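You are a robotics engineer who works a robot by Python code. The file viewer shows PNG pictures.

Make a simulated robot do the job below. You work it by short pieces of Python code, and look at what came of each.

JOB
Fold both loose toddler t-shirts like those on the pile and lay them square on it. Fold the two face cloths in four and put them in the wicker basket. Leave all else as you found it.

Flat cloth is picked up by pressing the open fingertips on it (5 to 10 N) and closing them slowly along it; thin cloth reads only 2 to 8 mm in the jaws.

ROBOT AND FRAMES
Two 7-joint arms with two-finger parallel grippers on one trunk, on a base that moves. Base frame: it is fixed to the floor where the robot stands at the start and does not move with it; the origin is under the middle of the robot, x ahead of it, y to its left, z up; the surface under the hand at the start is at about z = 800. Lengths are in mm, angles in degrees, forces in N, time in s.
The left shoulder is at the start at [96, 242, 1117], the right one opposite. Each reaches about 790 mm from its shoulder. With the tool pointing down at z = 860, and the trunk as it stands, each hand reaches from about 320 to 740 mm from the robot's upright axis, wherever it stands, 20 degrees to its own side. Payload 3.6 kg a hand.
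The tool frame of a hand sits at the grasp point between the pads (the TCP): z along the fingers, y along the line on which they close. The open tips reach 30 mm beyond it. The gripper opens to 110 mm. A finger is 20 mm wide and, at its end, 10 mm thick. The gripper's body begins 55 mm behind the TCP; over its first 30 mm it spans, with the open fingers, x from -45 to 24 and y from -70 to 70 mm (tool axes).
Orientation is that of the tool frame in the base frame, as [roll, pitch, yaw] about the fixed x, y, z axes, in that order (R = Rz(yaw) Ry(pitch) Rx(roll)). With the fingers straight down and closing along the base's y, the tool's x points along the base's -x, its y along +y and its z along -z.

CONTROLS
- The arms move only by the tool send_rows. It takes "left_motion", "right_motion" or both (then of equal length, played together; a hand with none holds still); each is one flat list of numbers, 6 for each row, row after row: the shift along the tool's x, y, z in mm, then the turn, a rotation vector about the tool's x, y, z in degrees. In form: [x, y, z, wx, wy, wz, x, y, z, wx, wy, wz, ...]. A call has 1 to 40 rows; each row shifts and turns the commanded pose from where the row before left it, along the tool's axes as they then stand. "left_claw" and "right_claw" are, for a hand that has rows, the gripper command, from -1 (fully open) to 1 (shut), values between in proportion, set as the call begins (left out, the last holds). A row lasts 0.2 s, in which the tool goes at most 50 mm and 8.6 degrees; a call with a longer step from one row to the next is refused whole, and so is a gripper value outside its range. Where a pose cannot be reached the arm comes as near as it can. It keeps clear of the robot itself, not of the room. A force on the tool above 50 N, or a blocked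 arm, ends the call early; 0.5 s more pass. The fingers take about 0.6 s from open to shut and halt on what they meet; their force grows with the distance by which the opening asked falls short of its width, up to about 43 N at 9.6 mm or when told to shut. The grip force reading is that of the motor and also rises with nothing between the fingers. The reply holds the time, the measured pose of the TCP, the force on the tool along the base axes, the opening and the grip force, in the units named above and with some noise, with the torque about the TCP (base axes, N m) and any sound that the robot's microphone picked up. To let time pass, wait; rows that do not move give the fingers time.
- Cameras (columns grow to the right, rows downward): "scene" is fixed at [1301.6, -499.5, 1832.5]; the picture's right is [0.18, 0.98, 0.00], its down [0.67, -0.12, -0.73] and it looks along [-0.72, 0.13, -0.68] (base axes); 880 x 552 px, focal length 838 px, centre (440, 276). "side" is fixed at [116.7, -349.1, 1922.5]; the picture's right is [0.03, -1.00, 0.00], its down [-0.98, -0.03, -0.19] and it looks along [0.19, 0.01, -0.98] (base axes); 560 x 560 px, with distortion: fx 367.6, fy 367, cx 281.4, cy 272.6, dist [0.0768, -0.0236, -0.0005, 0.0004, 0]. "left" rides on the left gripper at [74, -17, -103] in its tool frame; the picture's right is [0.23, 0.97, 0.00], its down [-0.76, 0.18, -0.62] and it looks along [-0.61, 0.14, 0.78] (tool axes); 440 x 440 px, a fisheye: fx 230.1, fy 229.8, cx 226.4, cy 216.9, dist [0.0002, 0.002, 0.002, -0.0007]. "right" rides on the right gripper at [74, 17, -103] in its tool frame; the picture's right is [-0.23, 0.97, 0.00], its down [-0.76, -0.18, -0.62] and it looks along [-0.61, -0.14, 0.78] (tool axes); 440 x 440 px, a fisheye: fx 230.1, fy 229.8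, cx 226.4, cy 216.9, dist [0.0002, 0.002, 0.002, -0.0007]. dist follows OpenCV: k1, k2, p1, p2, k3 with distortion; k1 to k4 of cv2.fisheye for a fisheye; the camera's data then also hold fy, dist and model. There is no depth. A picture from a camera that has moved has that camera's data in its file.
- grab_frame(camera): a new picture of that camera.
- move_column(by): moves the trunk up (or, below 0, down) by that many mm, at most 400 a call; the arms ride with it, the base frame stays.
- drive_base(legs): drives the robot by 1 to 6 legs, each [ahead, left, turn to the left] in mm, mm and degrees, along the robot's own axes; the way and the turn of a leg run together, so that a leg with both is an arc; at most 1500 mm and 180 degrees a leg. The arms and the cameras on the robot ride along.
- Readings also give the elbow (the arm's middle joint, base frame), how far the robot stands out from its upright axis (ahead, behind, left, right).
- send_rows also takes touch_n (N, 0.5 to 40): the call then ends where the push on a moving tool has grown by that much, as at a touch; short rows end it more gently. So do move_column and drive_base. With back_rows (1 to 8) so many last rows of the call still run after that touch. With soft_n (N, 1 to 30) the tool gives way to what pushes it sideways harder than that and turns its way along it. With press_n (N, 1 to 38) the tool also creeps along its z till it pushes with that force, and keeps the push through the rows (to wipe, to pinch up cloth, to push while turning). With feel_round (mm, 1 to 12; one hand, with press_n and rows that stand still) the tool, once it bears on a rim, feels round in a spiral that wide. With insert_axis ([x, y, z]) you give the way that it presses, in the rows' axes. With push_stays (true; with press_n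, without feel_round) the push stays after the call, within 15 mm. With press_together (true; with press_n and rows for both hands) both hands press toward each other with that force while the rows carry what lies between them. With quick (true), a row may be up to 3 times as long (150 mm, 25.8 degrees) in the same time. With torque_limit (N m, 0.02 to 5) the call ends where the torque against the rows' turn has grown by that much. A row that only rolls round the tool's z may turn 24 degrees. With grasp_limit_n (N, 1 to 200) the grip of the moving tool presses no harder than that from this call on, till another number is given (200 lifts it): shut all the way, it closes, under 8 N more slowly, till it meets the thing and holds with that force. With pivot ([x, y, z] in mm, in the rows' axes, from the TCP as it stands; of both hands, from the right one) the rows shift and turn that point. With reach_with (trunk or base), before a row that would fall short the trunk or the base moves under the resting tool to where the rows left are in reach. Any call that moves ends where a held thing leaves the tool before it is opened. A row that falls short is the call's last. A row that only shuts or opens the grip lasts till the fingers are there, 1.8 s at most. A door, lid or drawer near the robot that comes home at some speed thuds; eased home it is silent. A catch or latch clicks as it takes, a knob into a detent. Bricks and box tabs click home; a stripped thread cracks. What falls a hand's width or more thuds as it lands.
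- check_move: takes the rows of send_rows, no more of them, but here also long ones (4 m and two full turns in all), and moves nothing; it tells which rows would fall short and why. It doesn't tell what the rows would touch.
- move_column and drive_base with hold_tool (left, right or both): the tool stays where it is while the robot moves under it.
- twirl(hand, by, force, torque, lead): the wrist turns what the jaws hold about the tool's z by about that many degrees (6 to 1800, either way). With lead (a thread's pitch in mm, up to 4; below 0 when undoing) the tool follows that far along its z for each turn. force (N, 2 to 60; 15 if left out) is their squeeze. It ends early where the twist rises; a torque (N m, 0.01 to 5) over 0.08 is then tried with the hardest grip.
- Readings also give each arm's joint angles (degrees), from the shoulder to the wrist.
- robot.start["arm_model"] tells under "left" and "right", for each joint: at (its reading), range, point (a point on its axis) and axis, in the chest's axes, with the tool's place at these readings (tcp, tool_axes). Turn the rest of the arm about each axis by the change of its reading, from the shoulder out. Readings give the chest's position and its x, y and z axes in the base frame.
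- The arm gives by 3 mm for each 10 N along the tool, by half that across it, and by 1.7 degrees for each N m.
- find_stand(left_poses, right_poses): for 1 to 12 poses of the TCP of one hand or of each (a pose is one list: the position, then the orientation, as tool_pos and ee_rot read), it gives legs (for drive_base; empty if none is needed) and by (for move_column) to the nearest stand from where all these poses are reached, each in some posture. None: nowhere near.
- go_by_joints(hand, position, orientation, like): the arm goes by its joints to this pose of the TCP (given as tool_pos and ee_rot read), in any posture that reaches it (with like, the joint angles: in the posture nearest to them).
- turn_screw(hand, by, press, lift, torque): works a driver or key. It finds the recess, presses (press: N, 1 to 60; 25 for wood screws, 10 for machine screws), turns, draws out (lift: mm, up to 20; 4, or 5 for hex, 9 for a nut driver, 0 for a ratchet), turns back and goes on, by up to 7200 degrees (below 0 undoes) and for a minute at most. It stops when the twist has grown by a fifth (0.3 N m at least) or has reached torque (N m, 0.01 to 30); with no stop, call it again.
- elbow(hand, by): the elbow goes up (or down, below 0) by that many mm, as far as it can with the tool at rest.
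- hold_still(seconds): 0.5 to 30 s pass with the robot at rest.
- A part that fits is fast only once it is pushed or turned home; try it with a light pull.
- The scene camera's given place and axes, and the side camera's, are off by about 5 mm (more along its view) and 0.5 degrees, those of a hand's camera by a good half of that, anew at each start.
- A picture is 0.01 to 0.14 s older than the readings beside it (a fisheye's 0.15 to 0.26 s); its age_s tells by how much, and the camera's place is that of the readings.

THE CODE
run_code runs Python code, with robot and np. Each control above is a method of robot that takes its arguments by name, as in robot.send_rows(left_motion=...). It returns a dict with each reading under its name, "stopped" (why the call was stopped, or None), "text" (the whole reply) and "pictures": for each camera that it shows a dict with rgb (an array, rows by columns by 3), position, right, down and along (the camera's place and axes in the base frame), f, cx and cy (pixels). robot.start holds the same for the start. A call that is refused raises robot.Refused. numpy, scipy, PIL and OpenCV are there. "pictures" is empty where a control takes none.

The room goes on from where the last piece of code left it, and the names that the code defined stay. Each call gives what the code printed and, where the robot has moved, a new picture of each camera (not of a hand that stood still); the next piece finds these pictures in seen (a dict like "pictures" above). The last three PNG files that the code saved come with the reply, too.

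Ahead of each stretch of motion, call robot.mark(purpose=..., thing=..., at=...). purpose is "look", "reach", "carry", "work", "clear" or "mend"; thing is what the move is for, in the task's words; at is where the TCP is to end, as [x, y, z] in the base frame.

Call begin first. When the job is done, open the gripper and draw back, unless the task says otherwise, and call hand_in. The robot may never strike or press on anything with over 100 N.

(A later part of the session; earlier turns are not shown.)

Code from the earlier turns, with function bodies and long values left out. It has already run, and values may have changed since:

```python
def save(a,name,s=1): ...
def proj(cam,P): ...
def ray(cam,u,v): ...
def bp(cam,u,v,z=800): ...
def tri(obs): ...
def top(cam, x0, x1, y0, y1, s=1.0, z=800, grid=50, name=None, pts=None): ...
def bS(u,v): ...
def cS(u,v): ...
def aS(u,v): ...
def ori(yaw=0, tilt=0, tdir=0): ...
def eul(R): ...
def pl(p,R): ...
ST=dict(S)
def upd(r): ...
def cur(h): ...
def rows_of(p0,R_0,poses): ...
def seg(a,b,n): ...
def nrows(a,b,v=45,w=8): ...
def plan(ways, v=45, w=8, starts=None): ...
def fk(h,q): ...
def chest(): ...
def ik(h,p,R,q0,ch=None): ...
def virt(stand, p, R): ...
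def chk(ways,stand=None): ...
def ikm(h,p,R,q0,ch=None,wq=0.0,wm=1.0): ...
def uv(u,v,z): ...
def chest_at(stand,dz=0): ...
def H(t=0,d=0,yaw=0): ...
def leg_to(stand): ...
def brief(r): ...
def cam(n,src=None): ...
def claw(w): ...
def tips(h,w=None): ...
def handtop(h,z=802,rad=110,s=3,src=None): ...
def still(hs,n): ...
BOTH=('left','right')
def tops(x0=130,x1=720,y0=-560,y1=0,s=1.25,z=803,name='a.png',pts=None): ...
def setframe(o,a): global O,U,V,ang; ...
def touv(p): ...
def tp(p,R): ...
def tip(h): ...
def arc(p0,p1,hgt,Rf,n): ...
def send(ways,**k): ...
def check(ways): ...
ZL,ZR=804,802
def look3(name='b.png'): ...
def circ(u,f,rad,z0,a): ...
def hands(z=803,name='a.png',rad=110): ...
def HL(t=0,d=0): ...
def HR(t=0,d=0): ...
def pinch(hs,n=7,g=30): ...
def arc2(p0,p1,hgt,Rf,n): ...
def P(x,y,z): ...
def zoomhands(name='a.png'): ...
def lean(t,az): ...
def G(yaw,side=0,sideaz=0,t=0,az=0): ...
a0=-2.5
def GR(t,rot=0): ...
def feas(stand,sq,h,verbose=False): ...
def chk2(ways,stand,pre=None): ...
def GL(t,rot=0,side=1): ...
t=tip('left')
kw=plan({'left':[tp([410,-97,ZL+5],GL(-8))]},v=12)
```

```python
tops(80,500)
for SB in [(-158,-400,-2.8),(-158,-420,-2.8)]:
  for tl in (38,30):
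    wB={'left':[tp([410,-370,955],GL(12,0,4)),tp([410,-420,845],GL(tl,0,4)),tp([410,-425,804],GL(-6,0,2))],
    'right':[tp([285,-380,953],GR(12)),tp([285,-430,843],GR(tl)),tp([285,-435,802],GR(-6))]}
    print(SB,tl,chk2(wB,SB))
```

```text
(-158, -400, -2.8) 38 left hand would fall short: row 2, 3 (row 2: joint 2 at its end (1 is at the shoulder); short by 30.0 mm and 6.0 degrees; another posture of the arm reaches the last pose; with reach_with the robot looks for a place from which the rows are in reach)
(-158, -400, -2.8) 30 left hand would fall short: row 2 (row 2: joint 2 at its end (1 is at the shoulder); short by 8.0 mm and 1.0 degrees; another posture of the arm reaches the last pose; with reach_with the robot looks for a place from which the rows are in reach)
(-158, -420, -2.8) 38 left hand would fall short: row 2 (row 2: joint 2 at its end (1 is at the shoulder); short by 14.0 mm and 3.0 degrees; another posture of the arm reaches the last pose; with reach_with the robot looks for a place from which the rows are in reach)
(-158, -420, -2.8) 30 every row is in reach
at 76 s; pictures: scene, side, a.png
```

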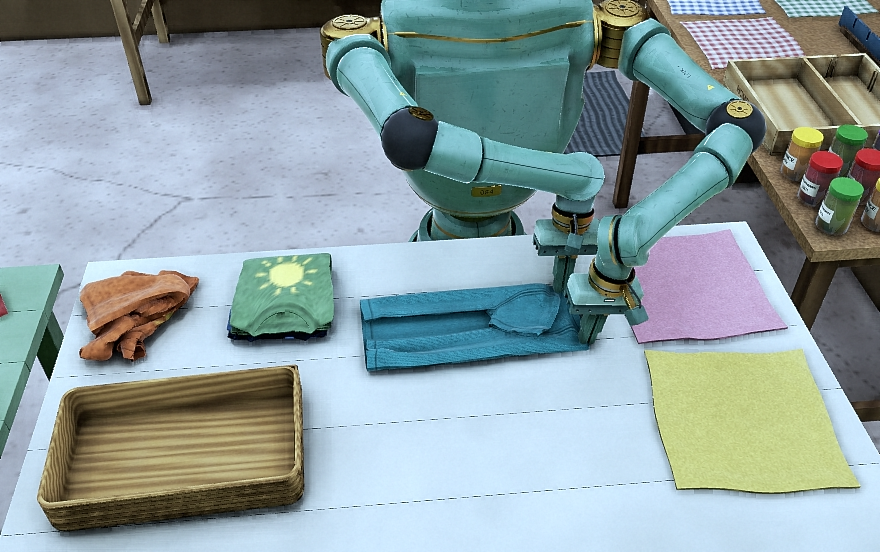

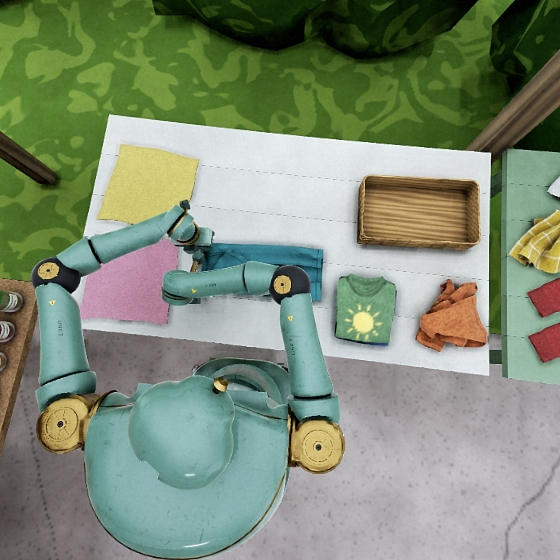

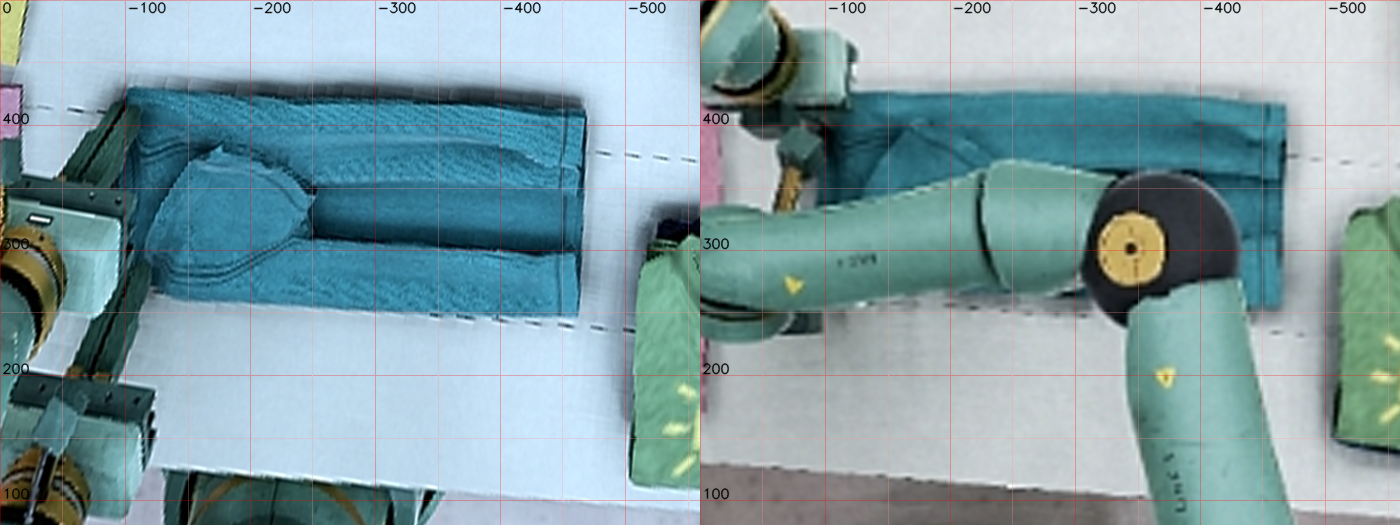

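```python
tL,tR=tip('left'),tip('right'); print(tL,tR)
dl=[(0,3,15,-5),(0,2,40,0),(0,-6,70,6),(0,-16,97,12),(0,-27,118,17)]
ways={'left':[tp(tL+[dx,dy,dz],GL(t,0,1+0.6*i)) for i,(dx,dy,dz,t) in enumerate(dl)],'right':[tp(tR+[dx,dy,dz],GR(t)) for dx,dy,dz,t in dl]}
c=check(ways);print(c)
if c.startswith('every'):
    robot.mark(purpose='work',thing='blue t-shirt, fold in half',at=[405,-440,865])
    send(ways)
    if ST['left_width']>1 and ST['right_width']>1:
        x,y,hd=ST['robot x, y, heading']
        brief(robot.drive_base(legs=[leg_to((x-7,y-255,hd))]))
    tops(80,500); look3()
```

```text
[409.34723513 -99.35478823 807.32729934] [ 285.21710601 -107.99332064  805.38614722]
every row is in reach
t 77.1 stopped None base [-146.7, -174.1, -2.8] trunk [-234.0, 529.0]
  left [411.2, -135.1, 950.4] [-162.7, 3.2, -1.7] F [1.2, 0.4, -0.7] w 1.9 g 24.5 q [118, 5, -112, 70, -111, 114, 23]
  right [280.9, -144.4, 949.3] [-162.8, -8.5, -5.0] F [-1.0, 1.1, -0.1] w 1.9 g 26.2 q [110, 15, -95, 112, -119, 82, 77]
  >> left joints allow a turn about the tool's z of: [190.0, -170.0] | right joints allow a turn about the tool's z of: [120.0, -250.0]
t 79.3 stopped None base [-152.1, -428.7, -2.1] trunk [-234.0, 529.0]
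  left [406.2, -383.7, 949.6] [-162.6, 3.3, -1.4] F [-0.2, -0.4, -0.5] w 1.9 g 24.1 q [118, 5, -112, 70, -111, 114, 23]
  right [276.2, -394.4, 949.4] [-162.6, -8.5, -4.8] F [-0.9, 1.3, 0.4] w 1.9 g 26.4 q [110, 15, -95, 112, -120, 82, 78]
at 79 s; pictures: scene, right, left, side, a.png, b.png
```

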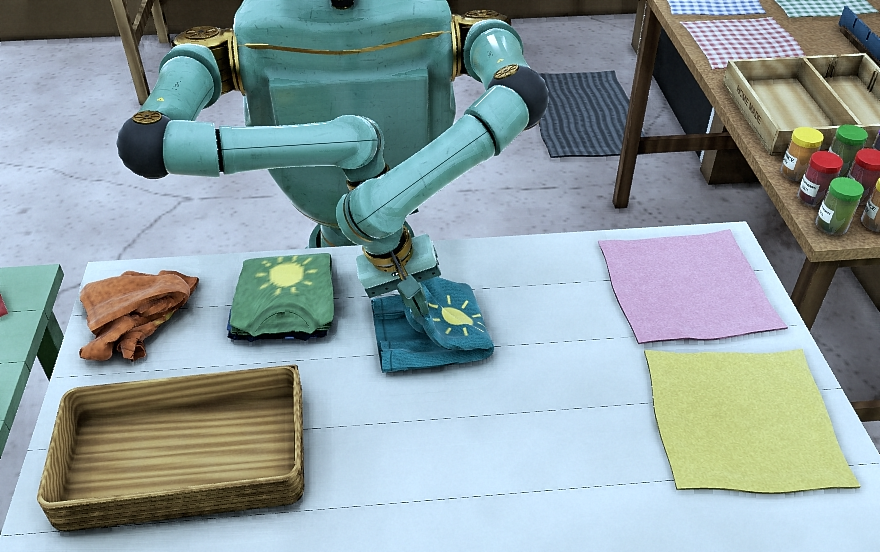

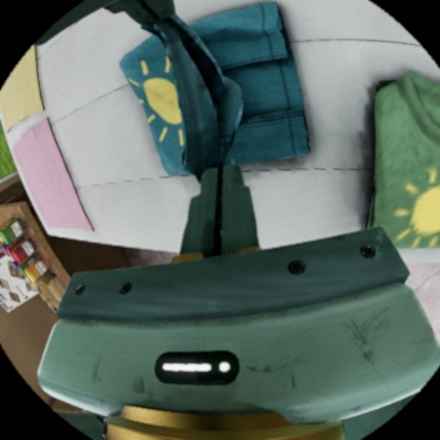

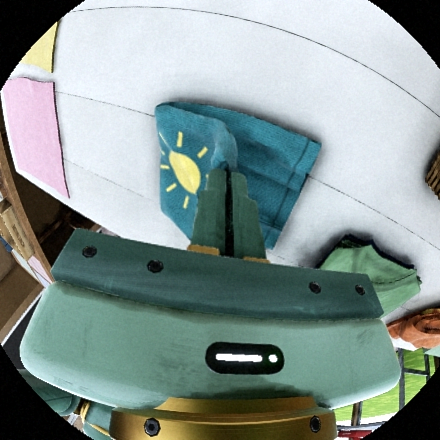

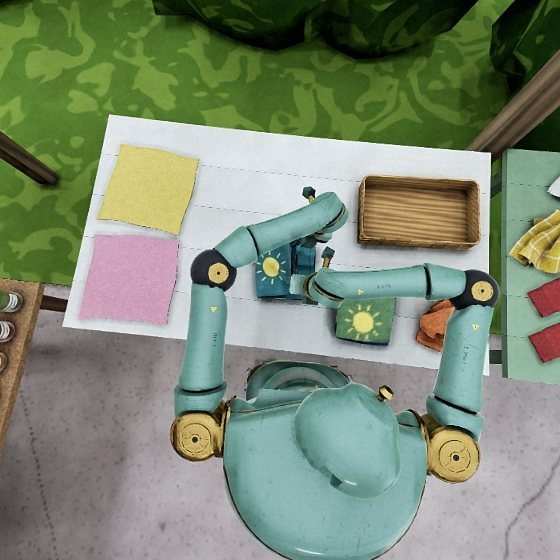

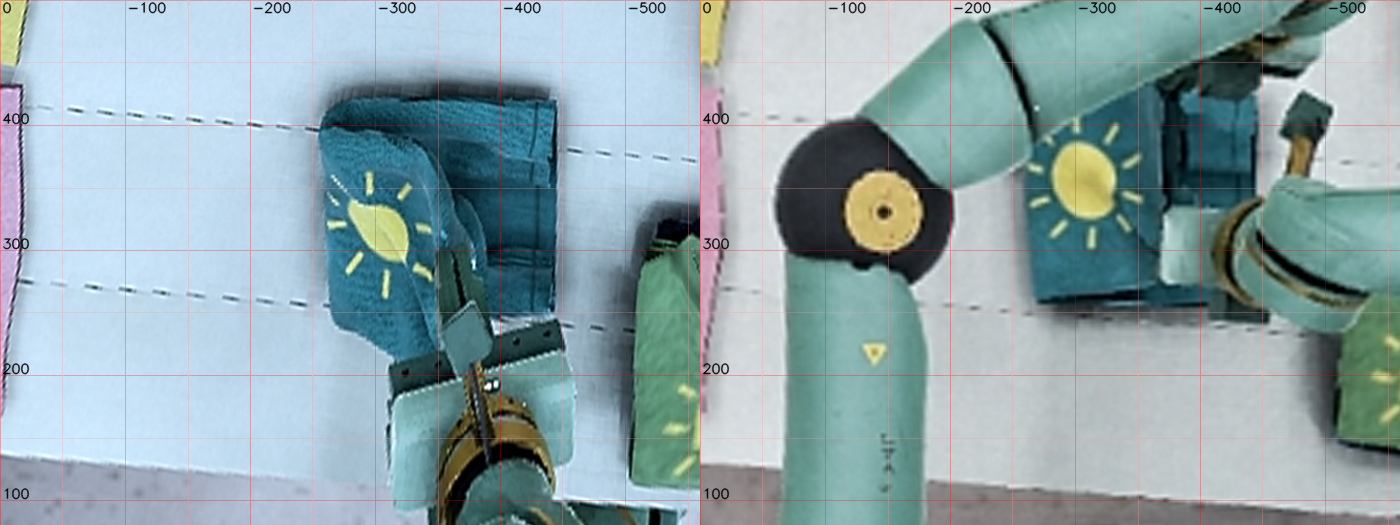

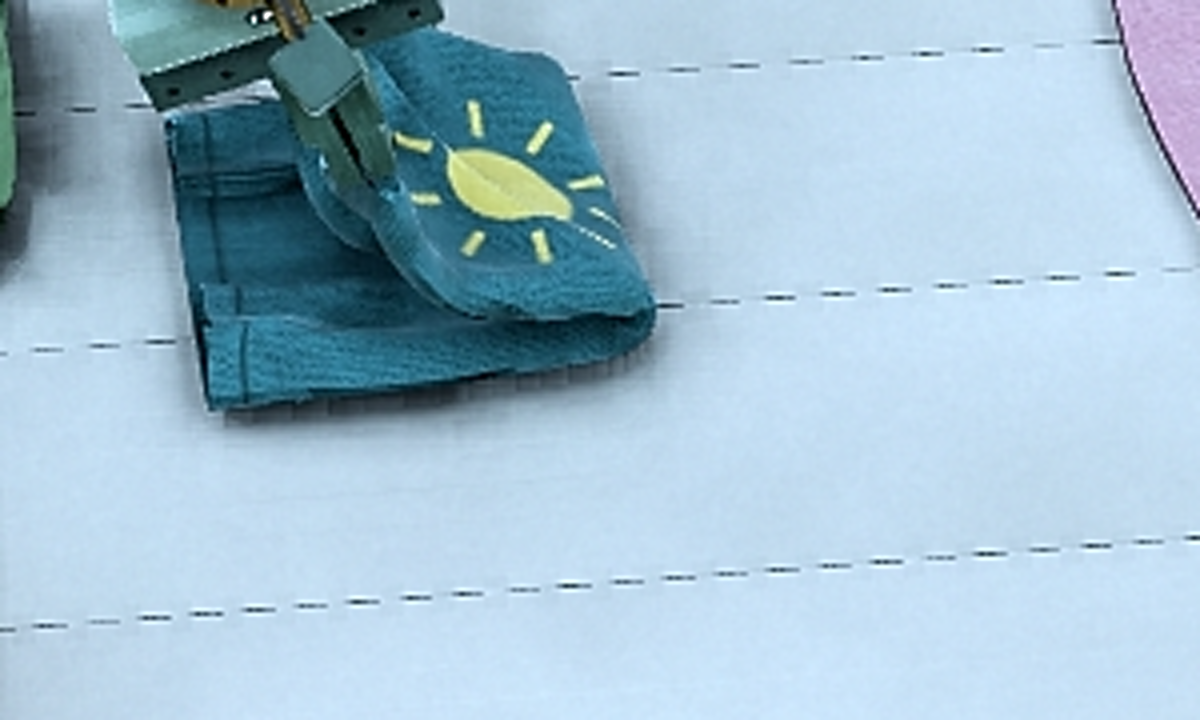

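```python
tL,tR=tip('left'),tip('right'); print(tL,tR)
for te in (36,32,28):
    wl=[tp([404,-388,908],GL(21,0,4)),tp([403,-402,890],GL(25,0,4)),tp([403,-413,872],GL(te-4,0,4)),tp([402,-421,855],GL(te-2,0,4)),tp([402,-425,840],GL(te,0,4))]
    wr=[tp([280,-398,906],GR(21)),tp([279,-411,888],GR(25)),tp([279,-421,870],GR(te-4)),tp([278,-428,853],GR(te-2)),tp([278,-432,838],GR(te))]
    ways={'left':wl,'right':wr}; c=check(ways); print(te,c)
    if c.startswith('every'):
        send(ways); tops(180,500,-560,-160,1.75,z=815); look3(); zoomhands('c.png'); break
```

```text
[ 404.77178097 -374.69119251  921.02025931] [ 281.16722367 -385.81431158  921.08723533]
36 every row is in reach
t 80.9 stopped None base [-152.1, -428.8, -2.1] trunk [-234.0, 529.0]
  left [403.8, -442.5, 864.5] [-143.8, 3.2, 0.1] F [-0.2, -0.1, -0.4] w 1.9 g 23.6 q [101, -24, -125, 31, -126, 129, 6]
  right [272.5, -449.1, 861.7] [-143.7, -7.3, -7.8] F [-1.3, 1.5, 0.7] w 1.9 g 26.3 q [89, 35, -96, 122, -133, 57, 81]
  >> left joints allow a turn about the tool's z of: [180.0, -170.0] | right joints allow a turn about the tool's z of: [130.0, -330.0]
at 81 s; pictures: scene, right, left, side, a.png, b.png, c.png
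```

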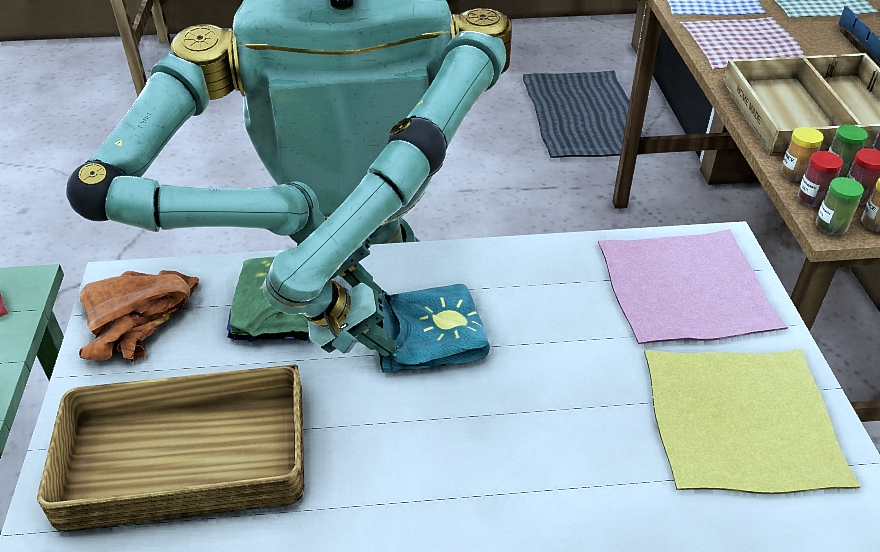

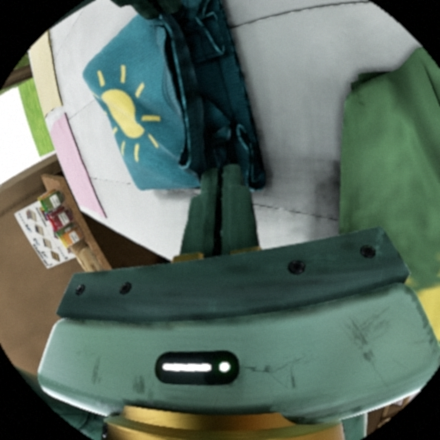

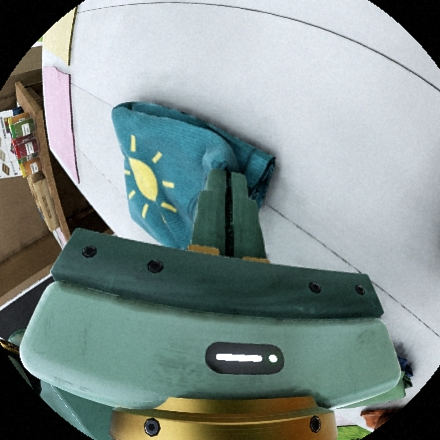

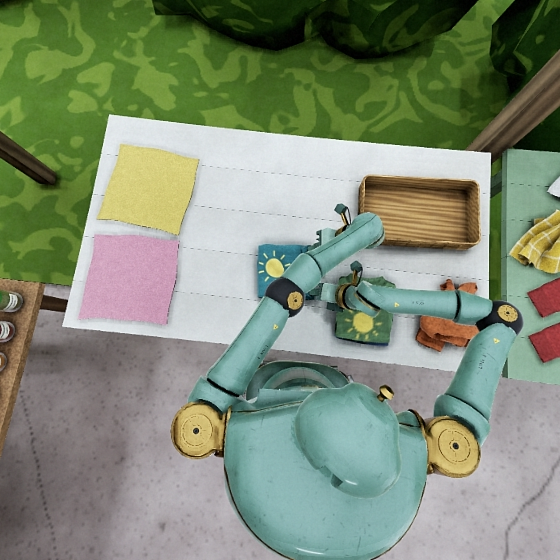

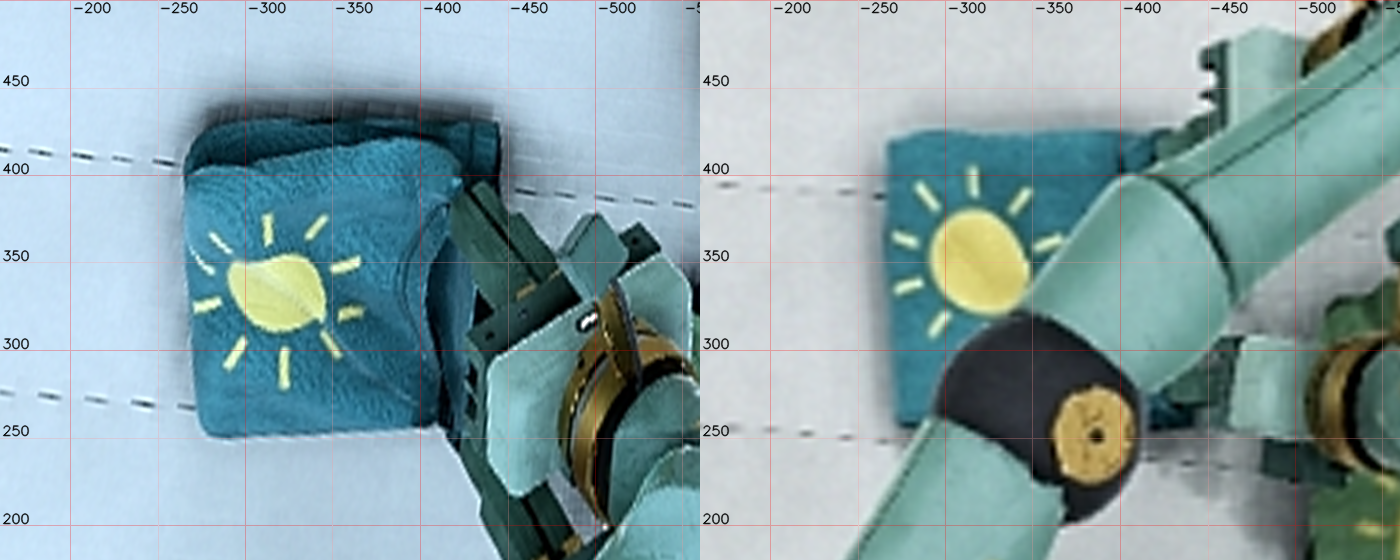

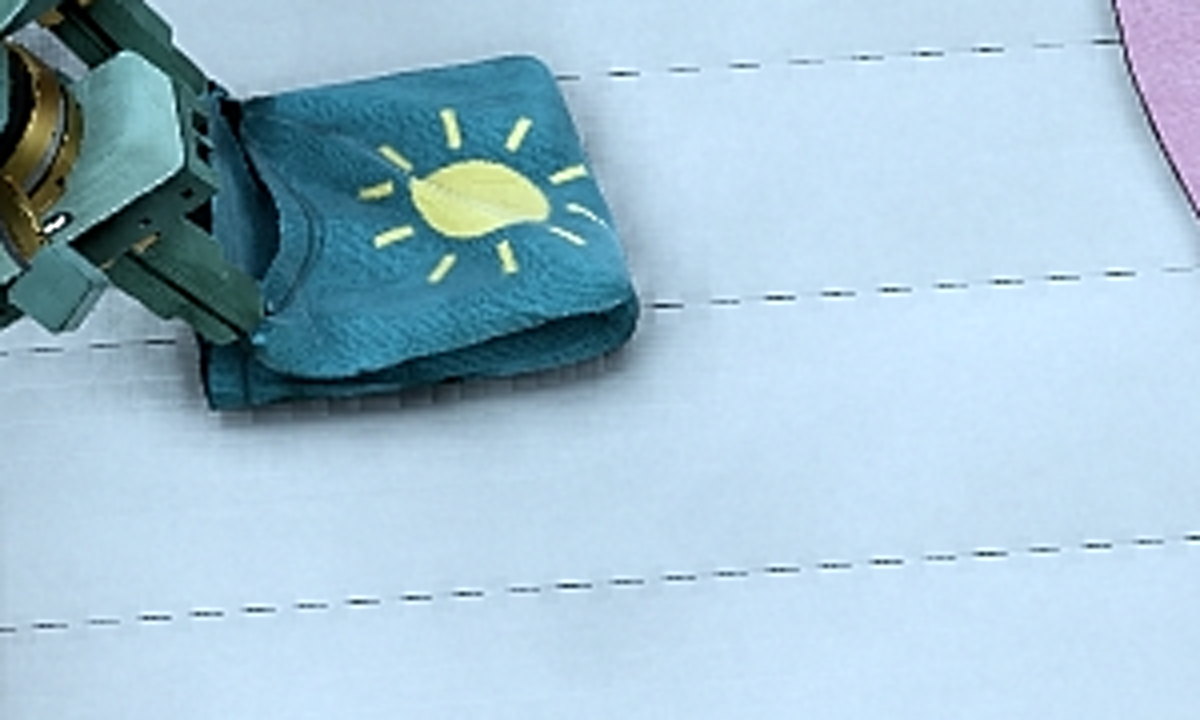

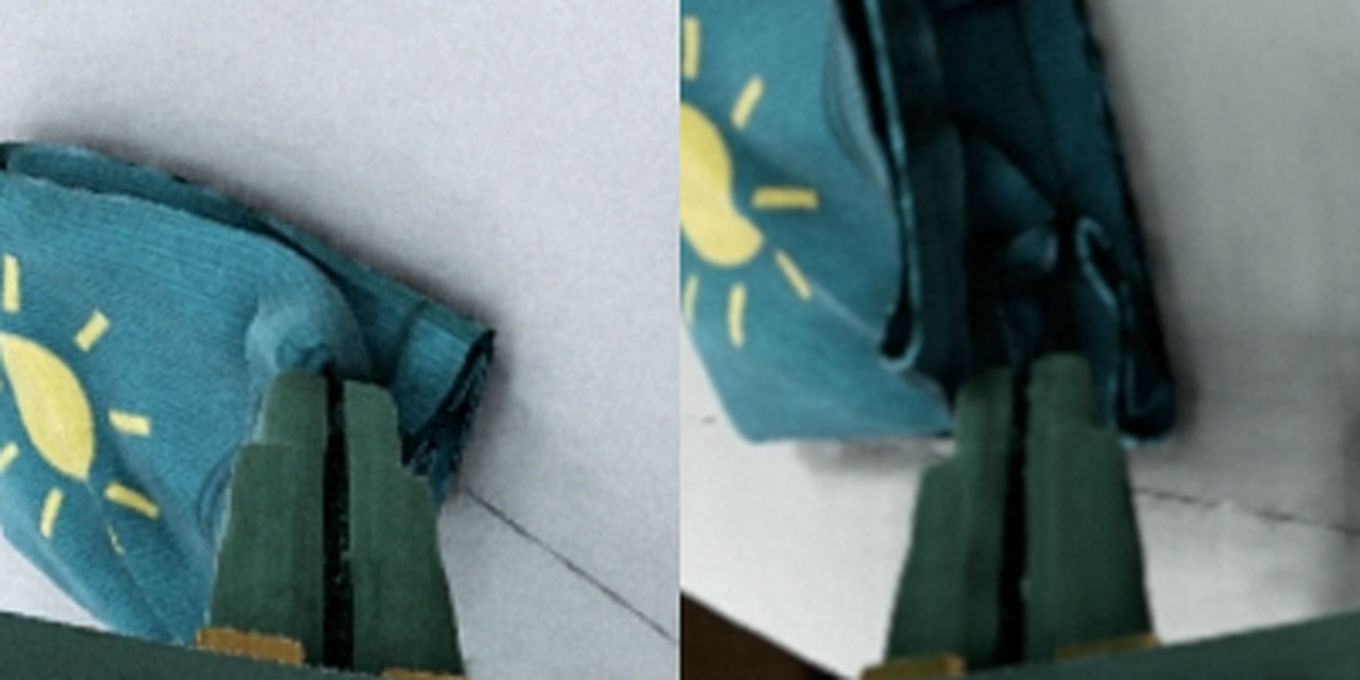

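```python
tL,tR=tip('left'),tip('right')
robot.mark(purpose='clear',thing='blue t-shirt',at=[402,-450,890])
dl=[(0,-1,0,35),(0,-5,0,33),(0,-12,0,29),(0,-24,3,22),(0,-33,14,14),(0,-33,28,6),(0,-26,34,0)]
ways={'left':[tp(tL+[dx,dy,dz],GL(t,0,4)) for dx,dy,dz,t in dl],'right':[tp(tR+[dx,dy,dz],GR(t)) for dx,dy,dz,t in dl]}
c=check(ways);print(c)
if c.startswith('every'):
    send(ways,left_claw=claw(24),right_claw=claw(24)); hands(812,rad=90); look3()
```

```text
every row is in reach
t 82.8 stopped None base [-152.1, -428.8, -2.1] trunk [-234.0, 529.0]
  left [403.4, -450.7, 903.8] [179.8, 4.0, -2.7] F [0.0, 0.2, -0.4] w 23.9 g 0.1 q [103, 5, -95, 67, -117, 105, 28]
  right [272.7, -457.7, 901.1] [179.7, -8.7, -2.4] F [-0.3, 0.7, 0.5] w 23.9 g 0.0 q [112, 14, -105, 113, -122, 91, 72]
  >> left joints allow a turn about the tool's z of: [200.0, -160.0] | right joints allow a turn about the tool's z of: [130.0, -250.0]
at 83 s; pictures: scene, right, left, side, a.png, b.png
```

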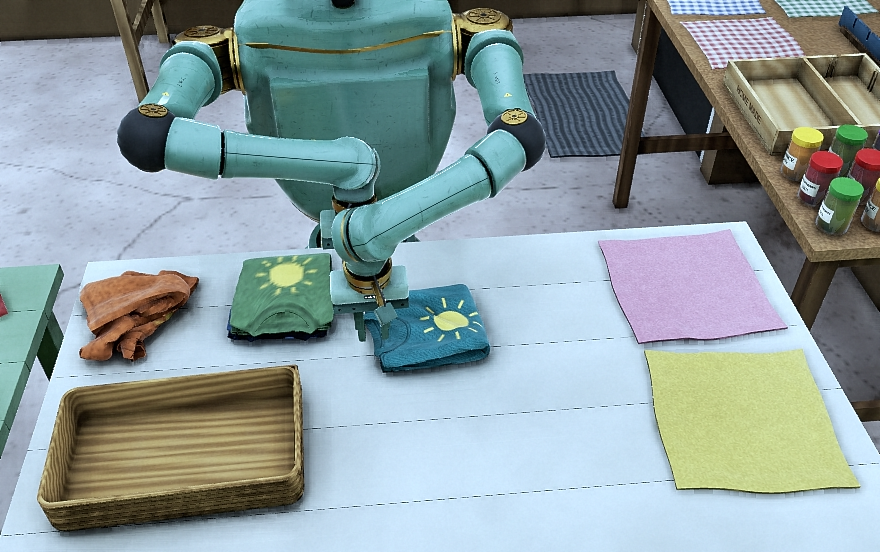

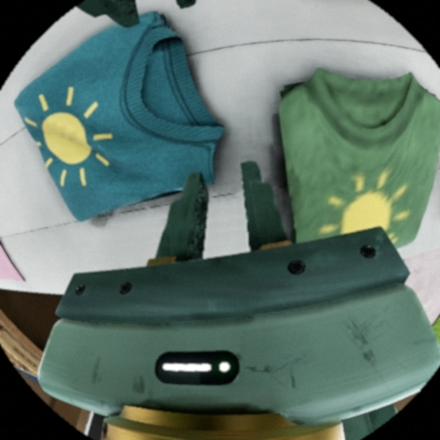

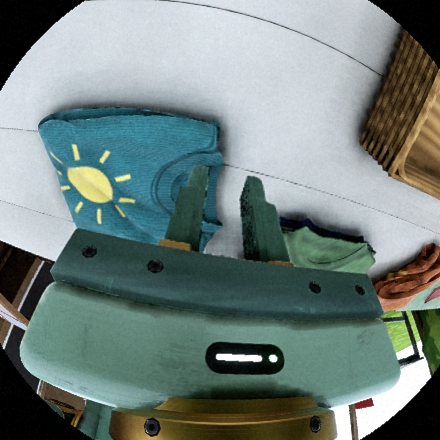

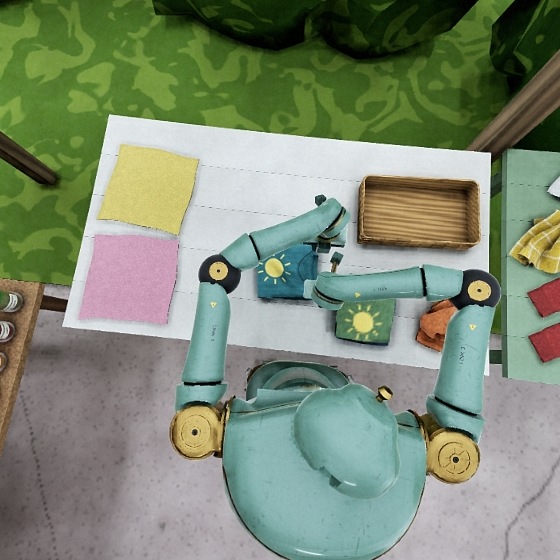

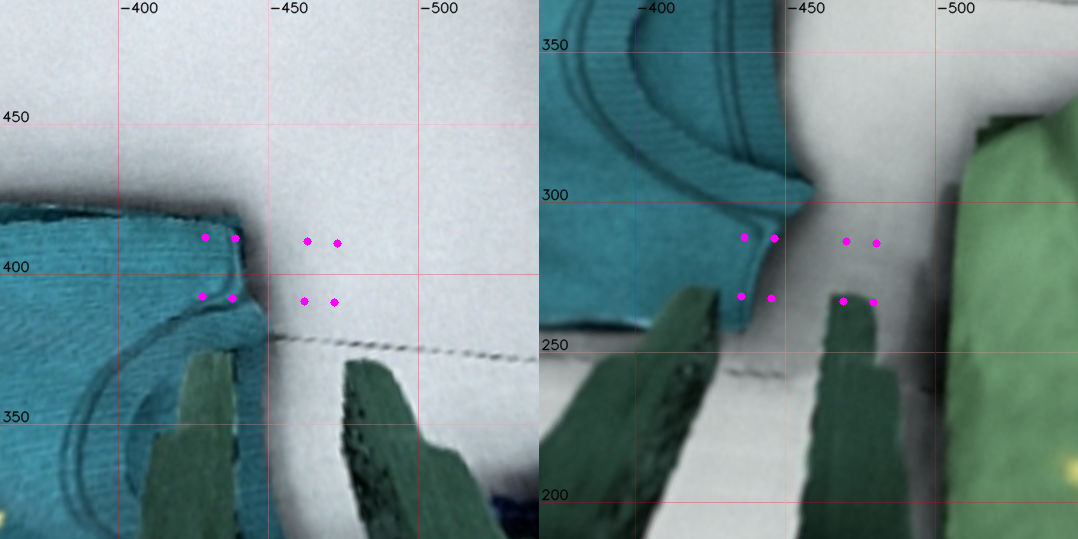

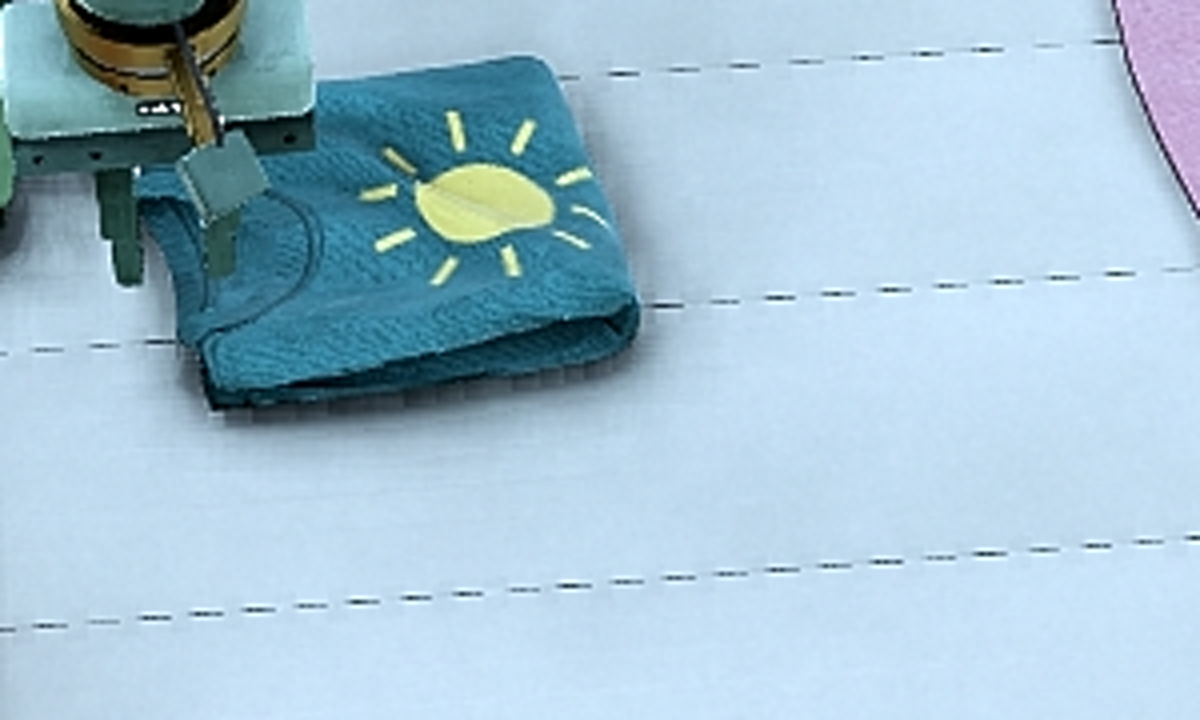

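```python
def GR(t,rot=0,side=9): return G(180+a0+rot,side,a0+rot+180,t,a0+rot-90)
robot.mark(purpose='reach',thing='folded blue t-shirt',at=[403,-430,840])
wl=[tp([403,-428,850],GL(12,0,2)),tp([403,-424,826],GL(15,0,2)),tp([403,-424,814],GL(15,0,2))]
wr=[tp([274,-428,848],GR(12,0,6)),tp([274,-424,824],GR(15,0,6)),tp([274,-424,812],GR(15,0,6))]
kw=plan({'left':wl,'right':wr},v=[30,25,12]); c=robot.check_move(**kw)['text'];print(c)
if c.startswith('every'):
    brief(robot.send_rows(**kw,left_claw=claw(46),right_claw=claw(46)))
    brief(robot.send_rows(**still(BOTH,2),press_n=7)); print(tip('left'),tip('right')); zoomhands(); look3()
```

```text
every row is in reach
t 84.1 stopped None base [-152.1, -428.8, -2.1] trunk [-234.0, 529.0]
  left [404.0, -431.6, 843.3] [-165.2, 1.9, -1.8] F [0.5, 0.1, -0.4] w 45.9 g 0.1 q [101, -2, -107, 61, -123, 108, 29]
  right [271.3, -430.5, 840.5] [-164.6, -6.2, -4.0] F [-1.1, 0.5, 0.5] w 45.9 g 0.2 q [98, 19, -103, 113, -130, 75, 78]
  >> left joints allow a turn about the tool's z of: [200.0, -160.0] | right joints allow a turn about the tool's z of: [120.0, -270.0]
t 84.7 stopped None base [-152.1, -428.8, -2.1] trunk [-234.0, 529.0]
  left [403.7, -430.5, 840.7] [-165.3, 1.8, -1.7] F [-1.1, -0.5, 6.3] w 45.9 g 0.0 q [100, -2, -107, 61, -123, 107, 29]
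  right [271.5, -430.1, 839.1] [-164.7, -6.2, -4.1] F [-0.6, -0.4, 3.3] w 45.9 g 0.2 q [98, 19, -103, 112, -130, 75, 78]
  >> left joints allow a turn about the tool's z of: [200.0, -160.0] | right joints allow a turn about the tool's z of: [120.0, -270.0]
[ 403.0147641  -422.86357219  811.69628606] [ 275.18313692 -422.42750781  810.33252938]
at 85 s; pictures: scene, right, left, side, a.png, b.png
```

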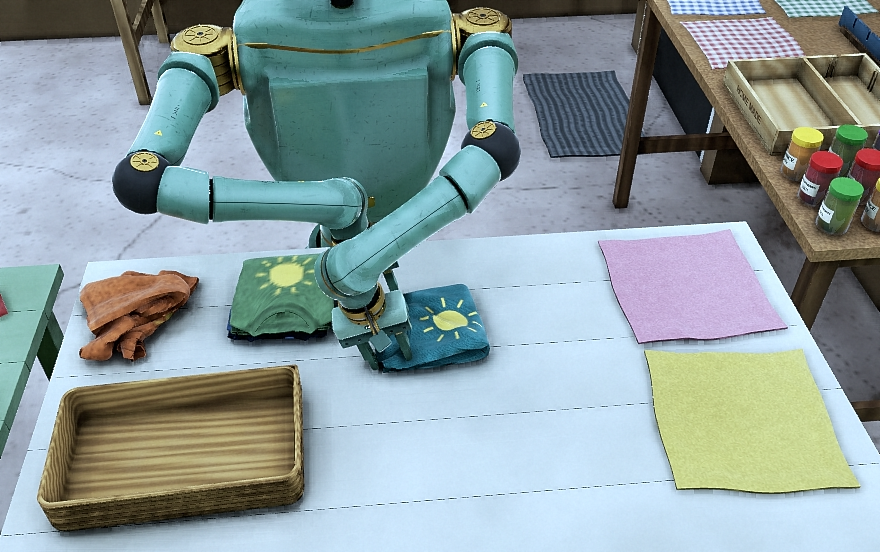

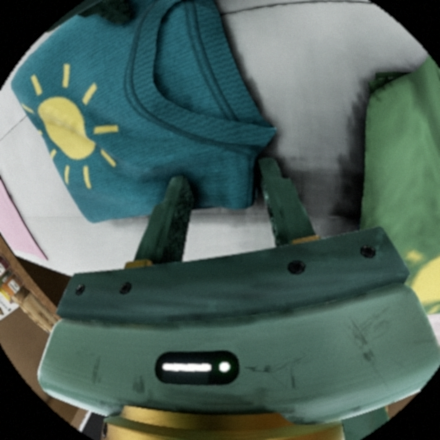

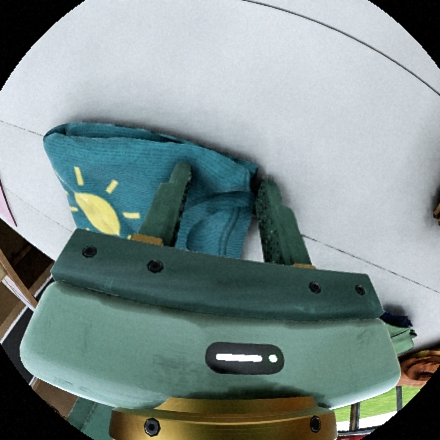

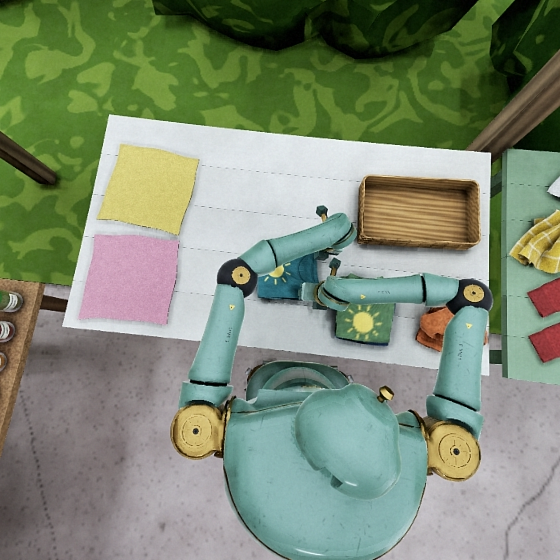

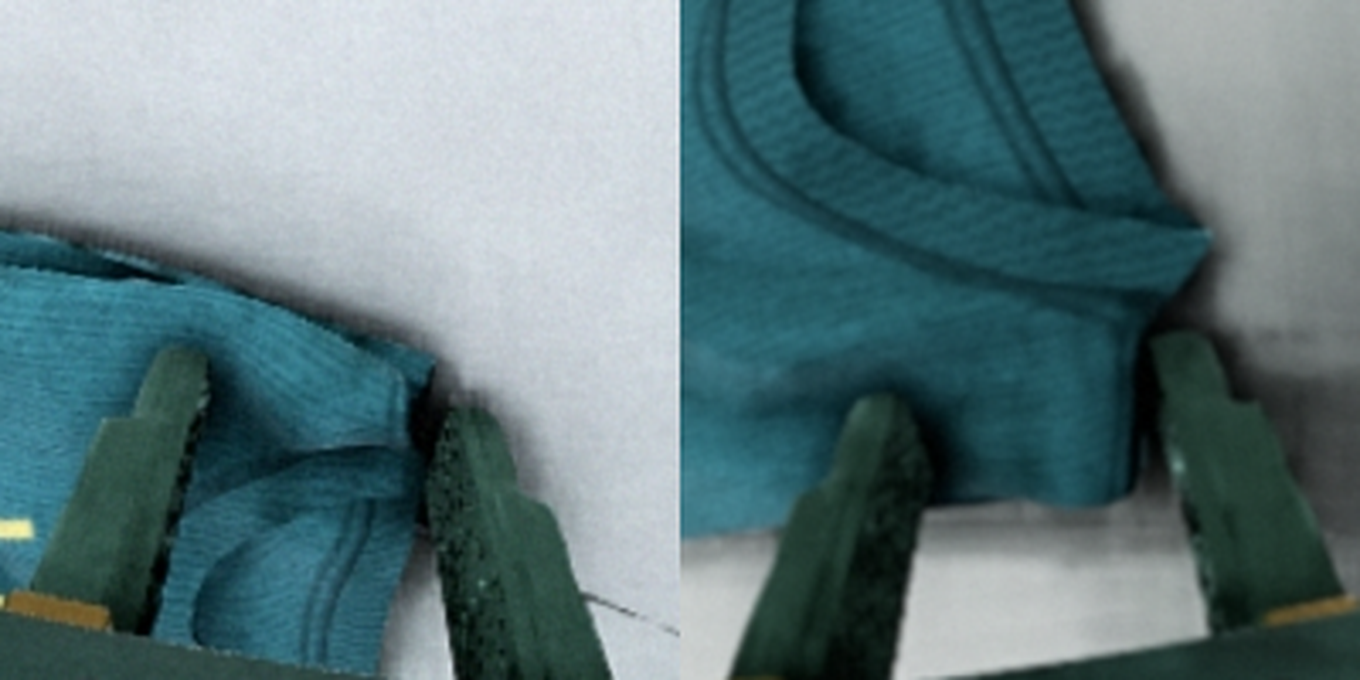

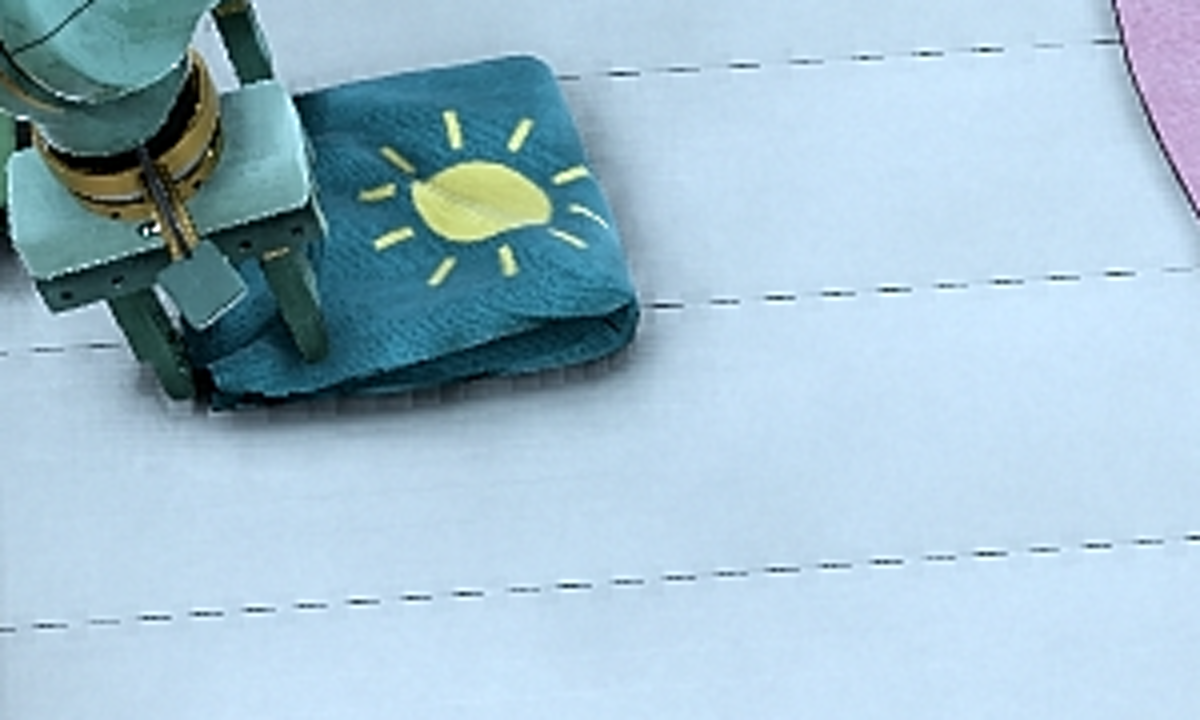

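```python
brief(robot.send_rows(**still(BOTH,4),press_n=7,left_claw=claw(30),right_claw=claw(30))); print(tip('left'),tip('right'))
zoomhands('c.png')
brief(robot.send_rows(**still(BOTH,5),press_n=7,left_claw=1,right_claw=1,grasp_limit_n=35)); print(tip('left'),tip('right'))
zoomhands(); look3()
```

```text
t 86.5 stopped None base [-152.1, -428.8, -2.1] trunk [-234.0, 529.0]
  left [403.5, -430.1, 838.8] [-165.2, 1.9, -1.8] F [0.0, -0.9, 5.2] w 30.1 g 0.9 q [100, -2, -107, 61, -123, 107, 29]
  right [271.5, -429.5, 836.7] [-164.6, -6.2, -4.0] F [-1.6, 0.4, 7.4] w 28.8 g 0.1 q [97, 19, -103, 112, -130, 75, 78]
  >> left joints allow a turn about the tool's z of: [200.0, -160.0] | right joints allow a turn about the tool's z of: [120.0, -270.0]
[ 402.77953082 -422.41020233  809.81124466] [ 275.17176917 -421.77061776  807.94630874]
t 88.5 stopped None base [-152.0, -428.8, -2.1] trunk [-234.0, 529.0]
  left [403.4, -429.3, 838.6] [-165.0, 1.6, -2.1] F [0.4, 0.3, 7.7] w 8.1 g 32.9 q [100, -2, -107, 61, -123, 107, 29]
  right [272.2, -428.0, 837.0] [-164.2, -6.3, -3.9] F [0.9, 2.6, 8.1] w 5.9 g 38.5 q [97, 19, -103, 112, -130, 75, 78]
  >> left joints allow a turn about the tool's z of: [200.0, -160.0] | right joints allow a turn about the tool's z of: [120.0, -270.0]
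[ 402.87595913 -421.5109947   809.63352321] [ 275.91589107 -420.06595697  808.30778651]
at 89 s; pictures: scene, right, left, side, c.png, a.png, b.png
```

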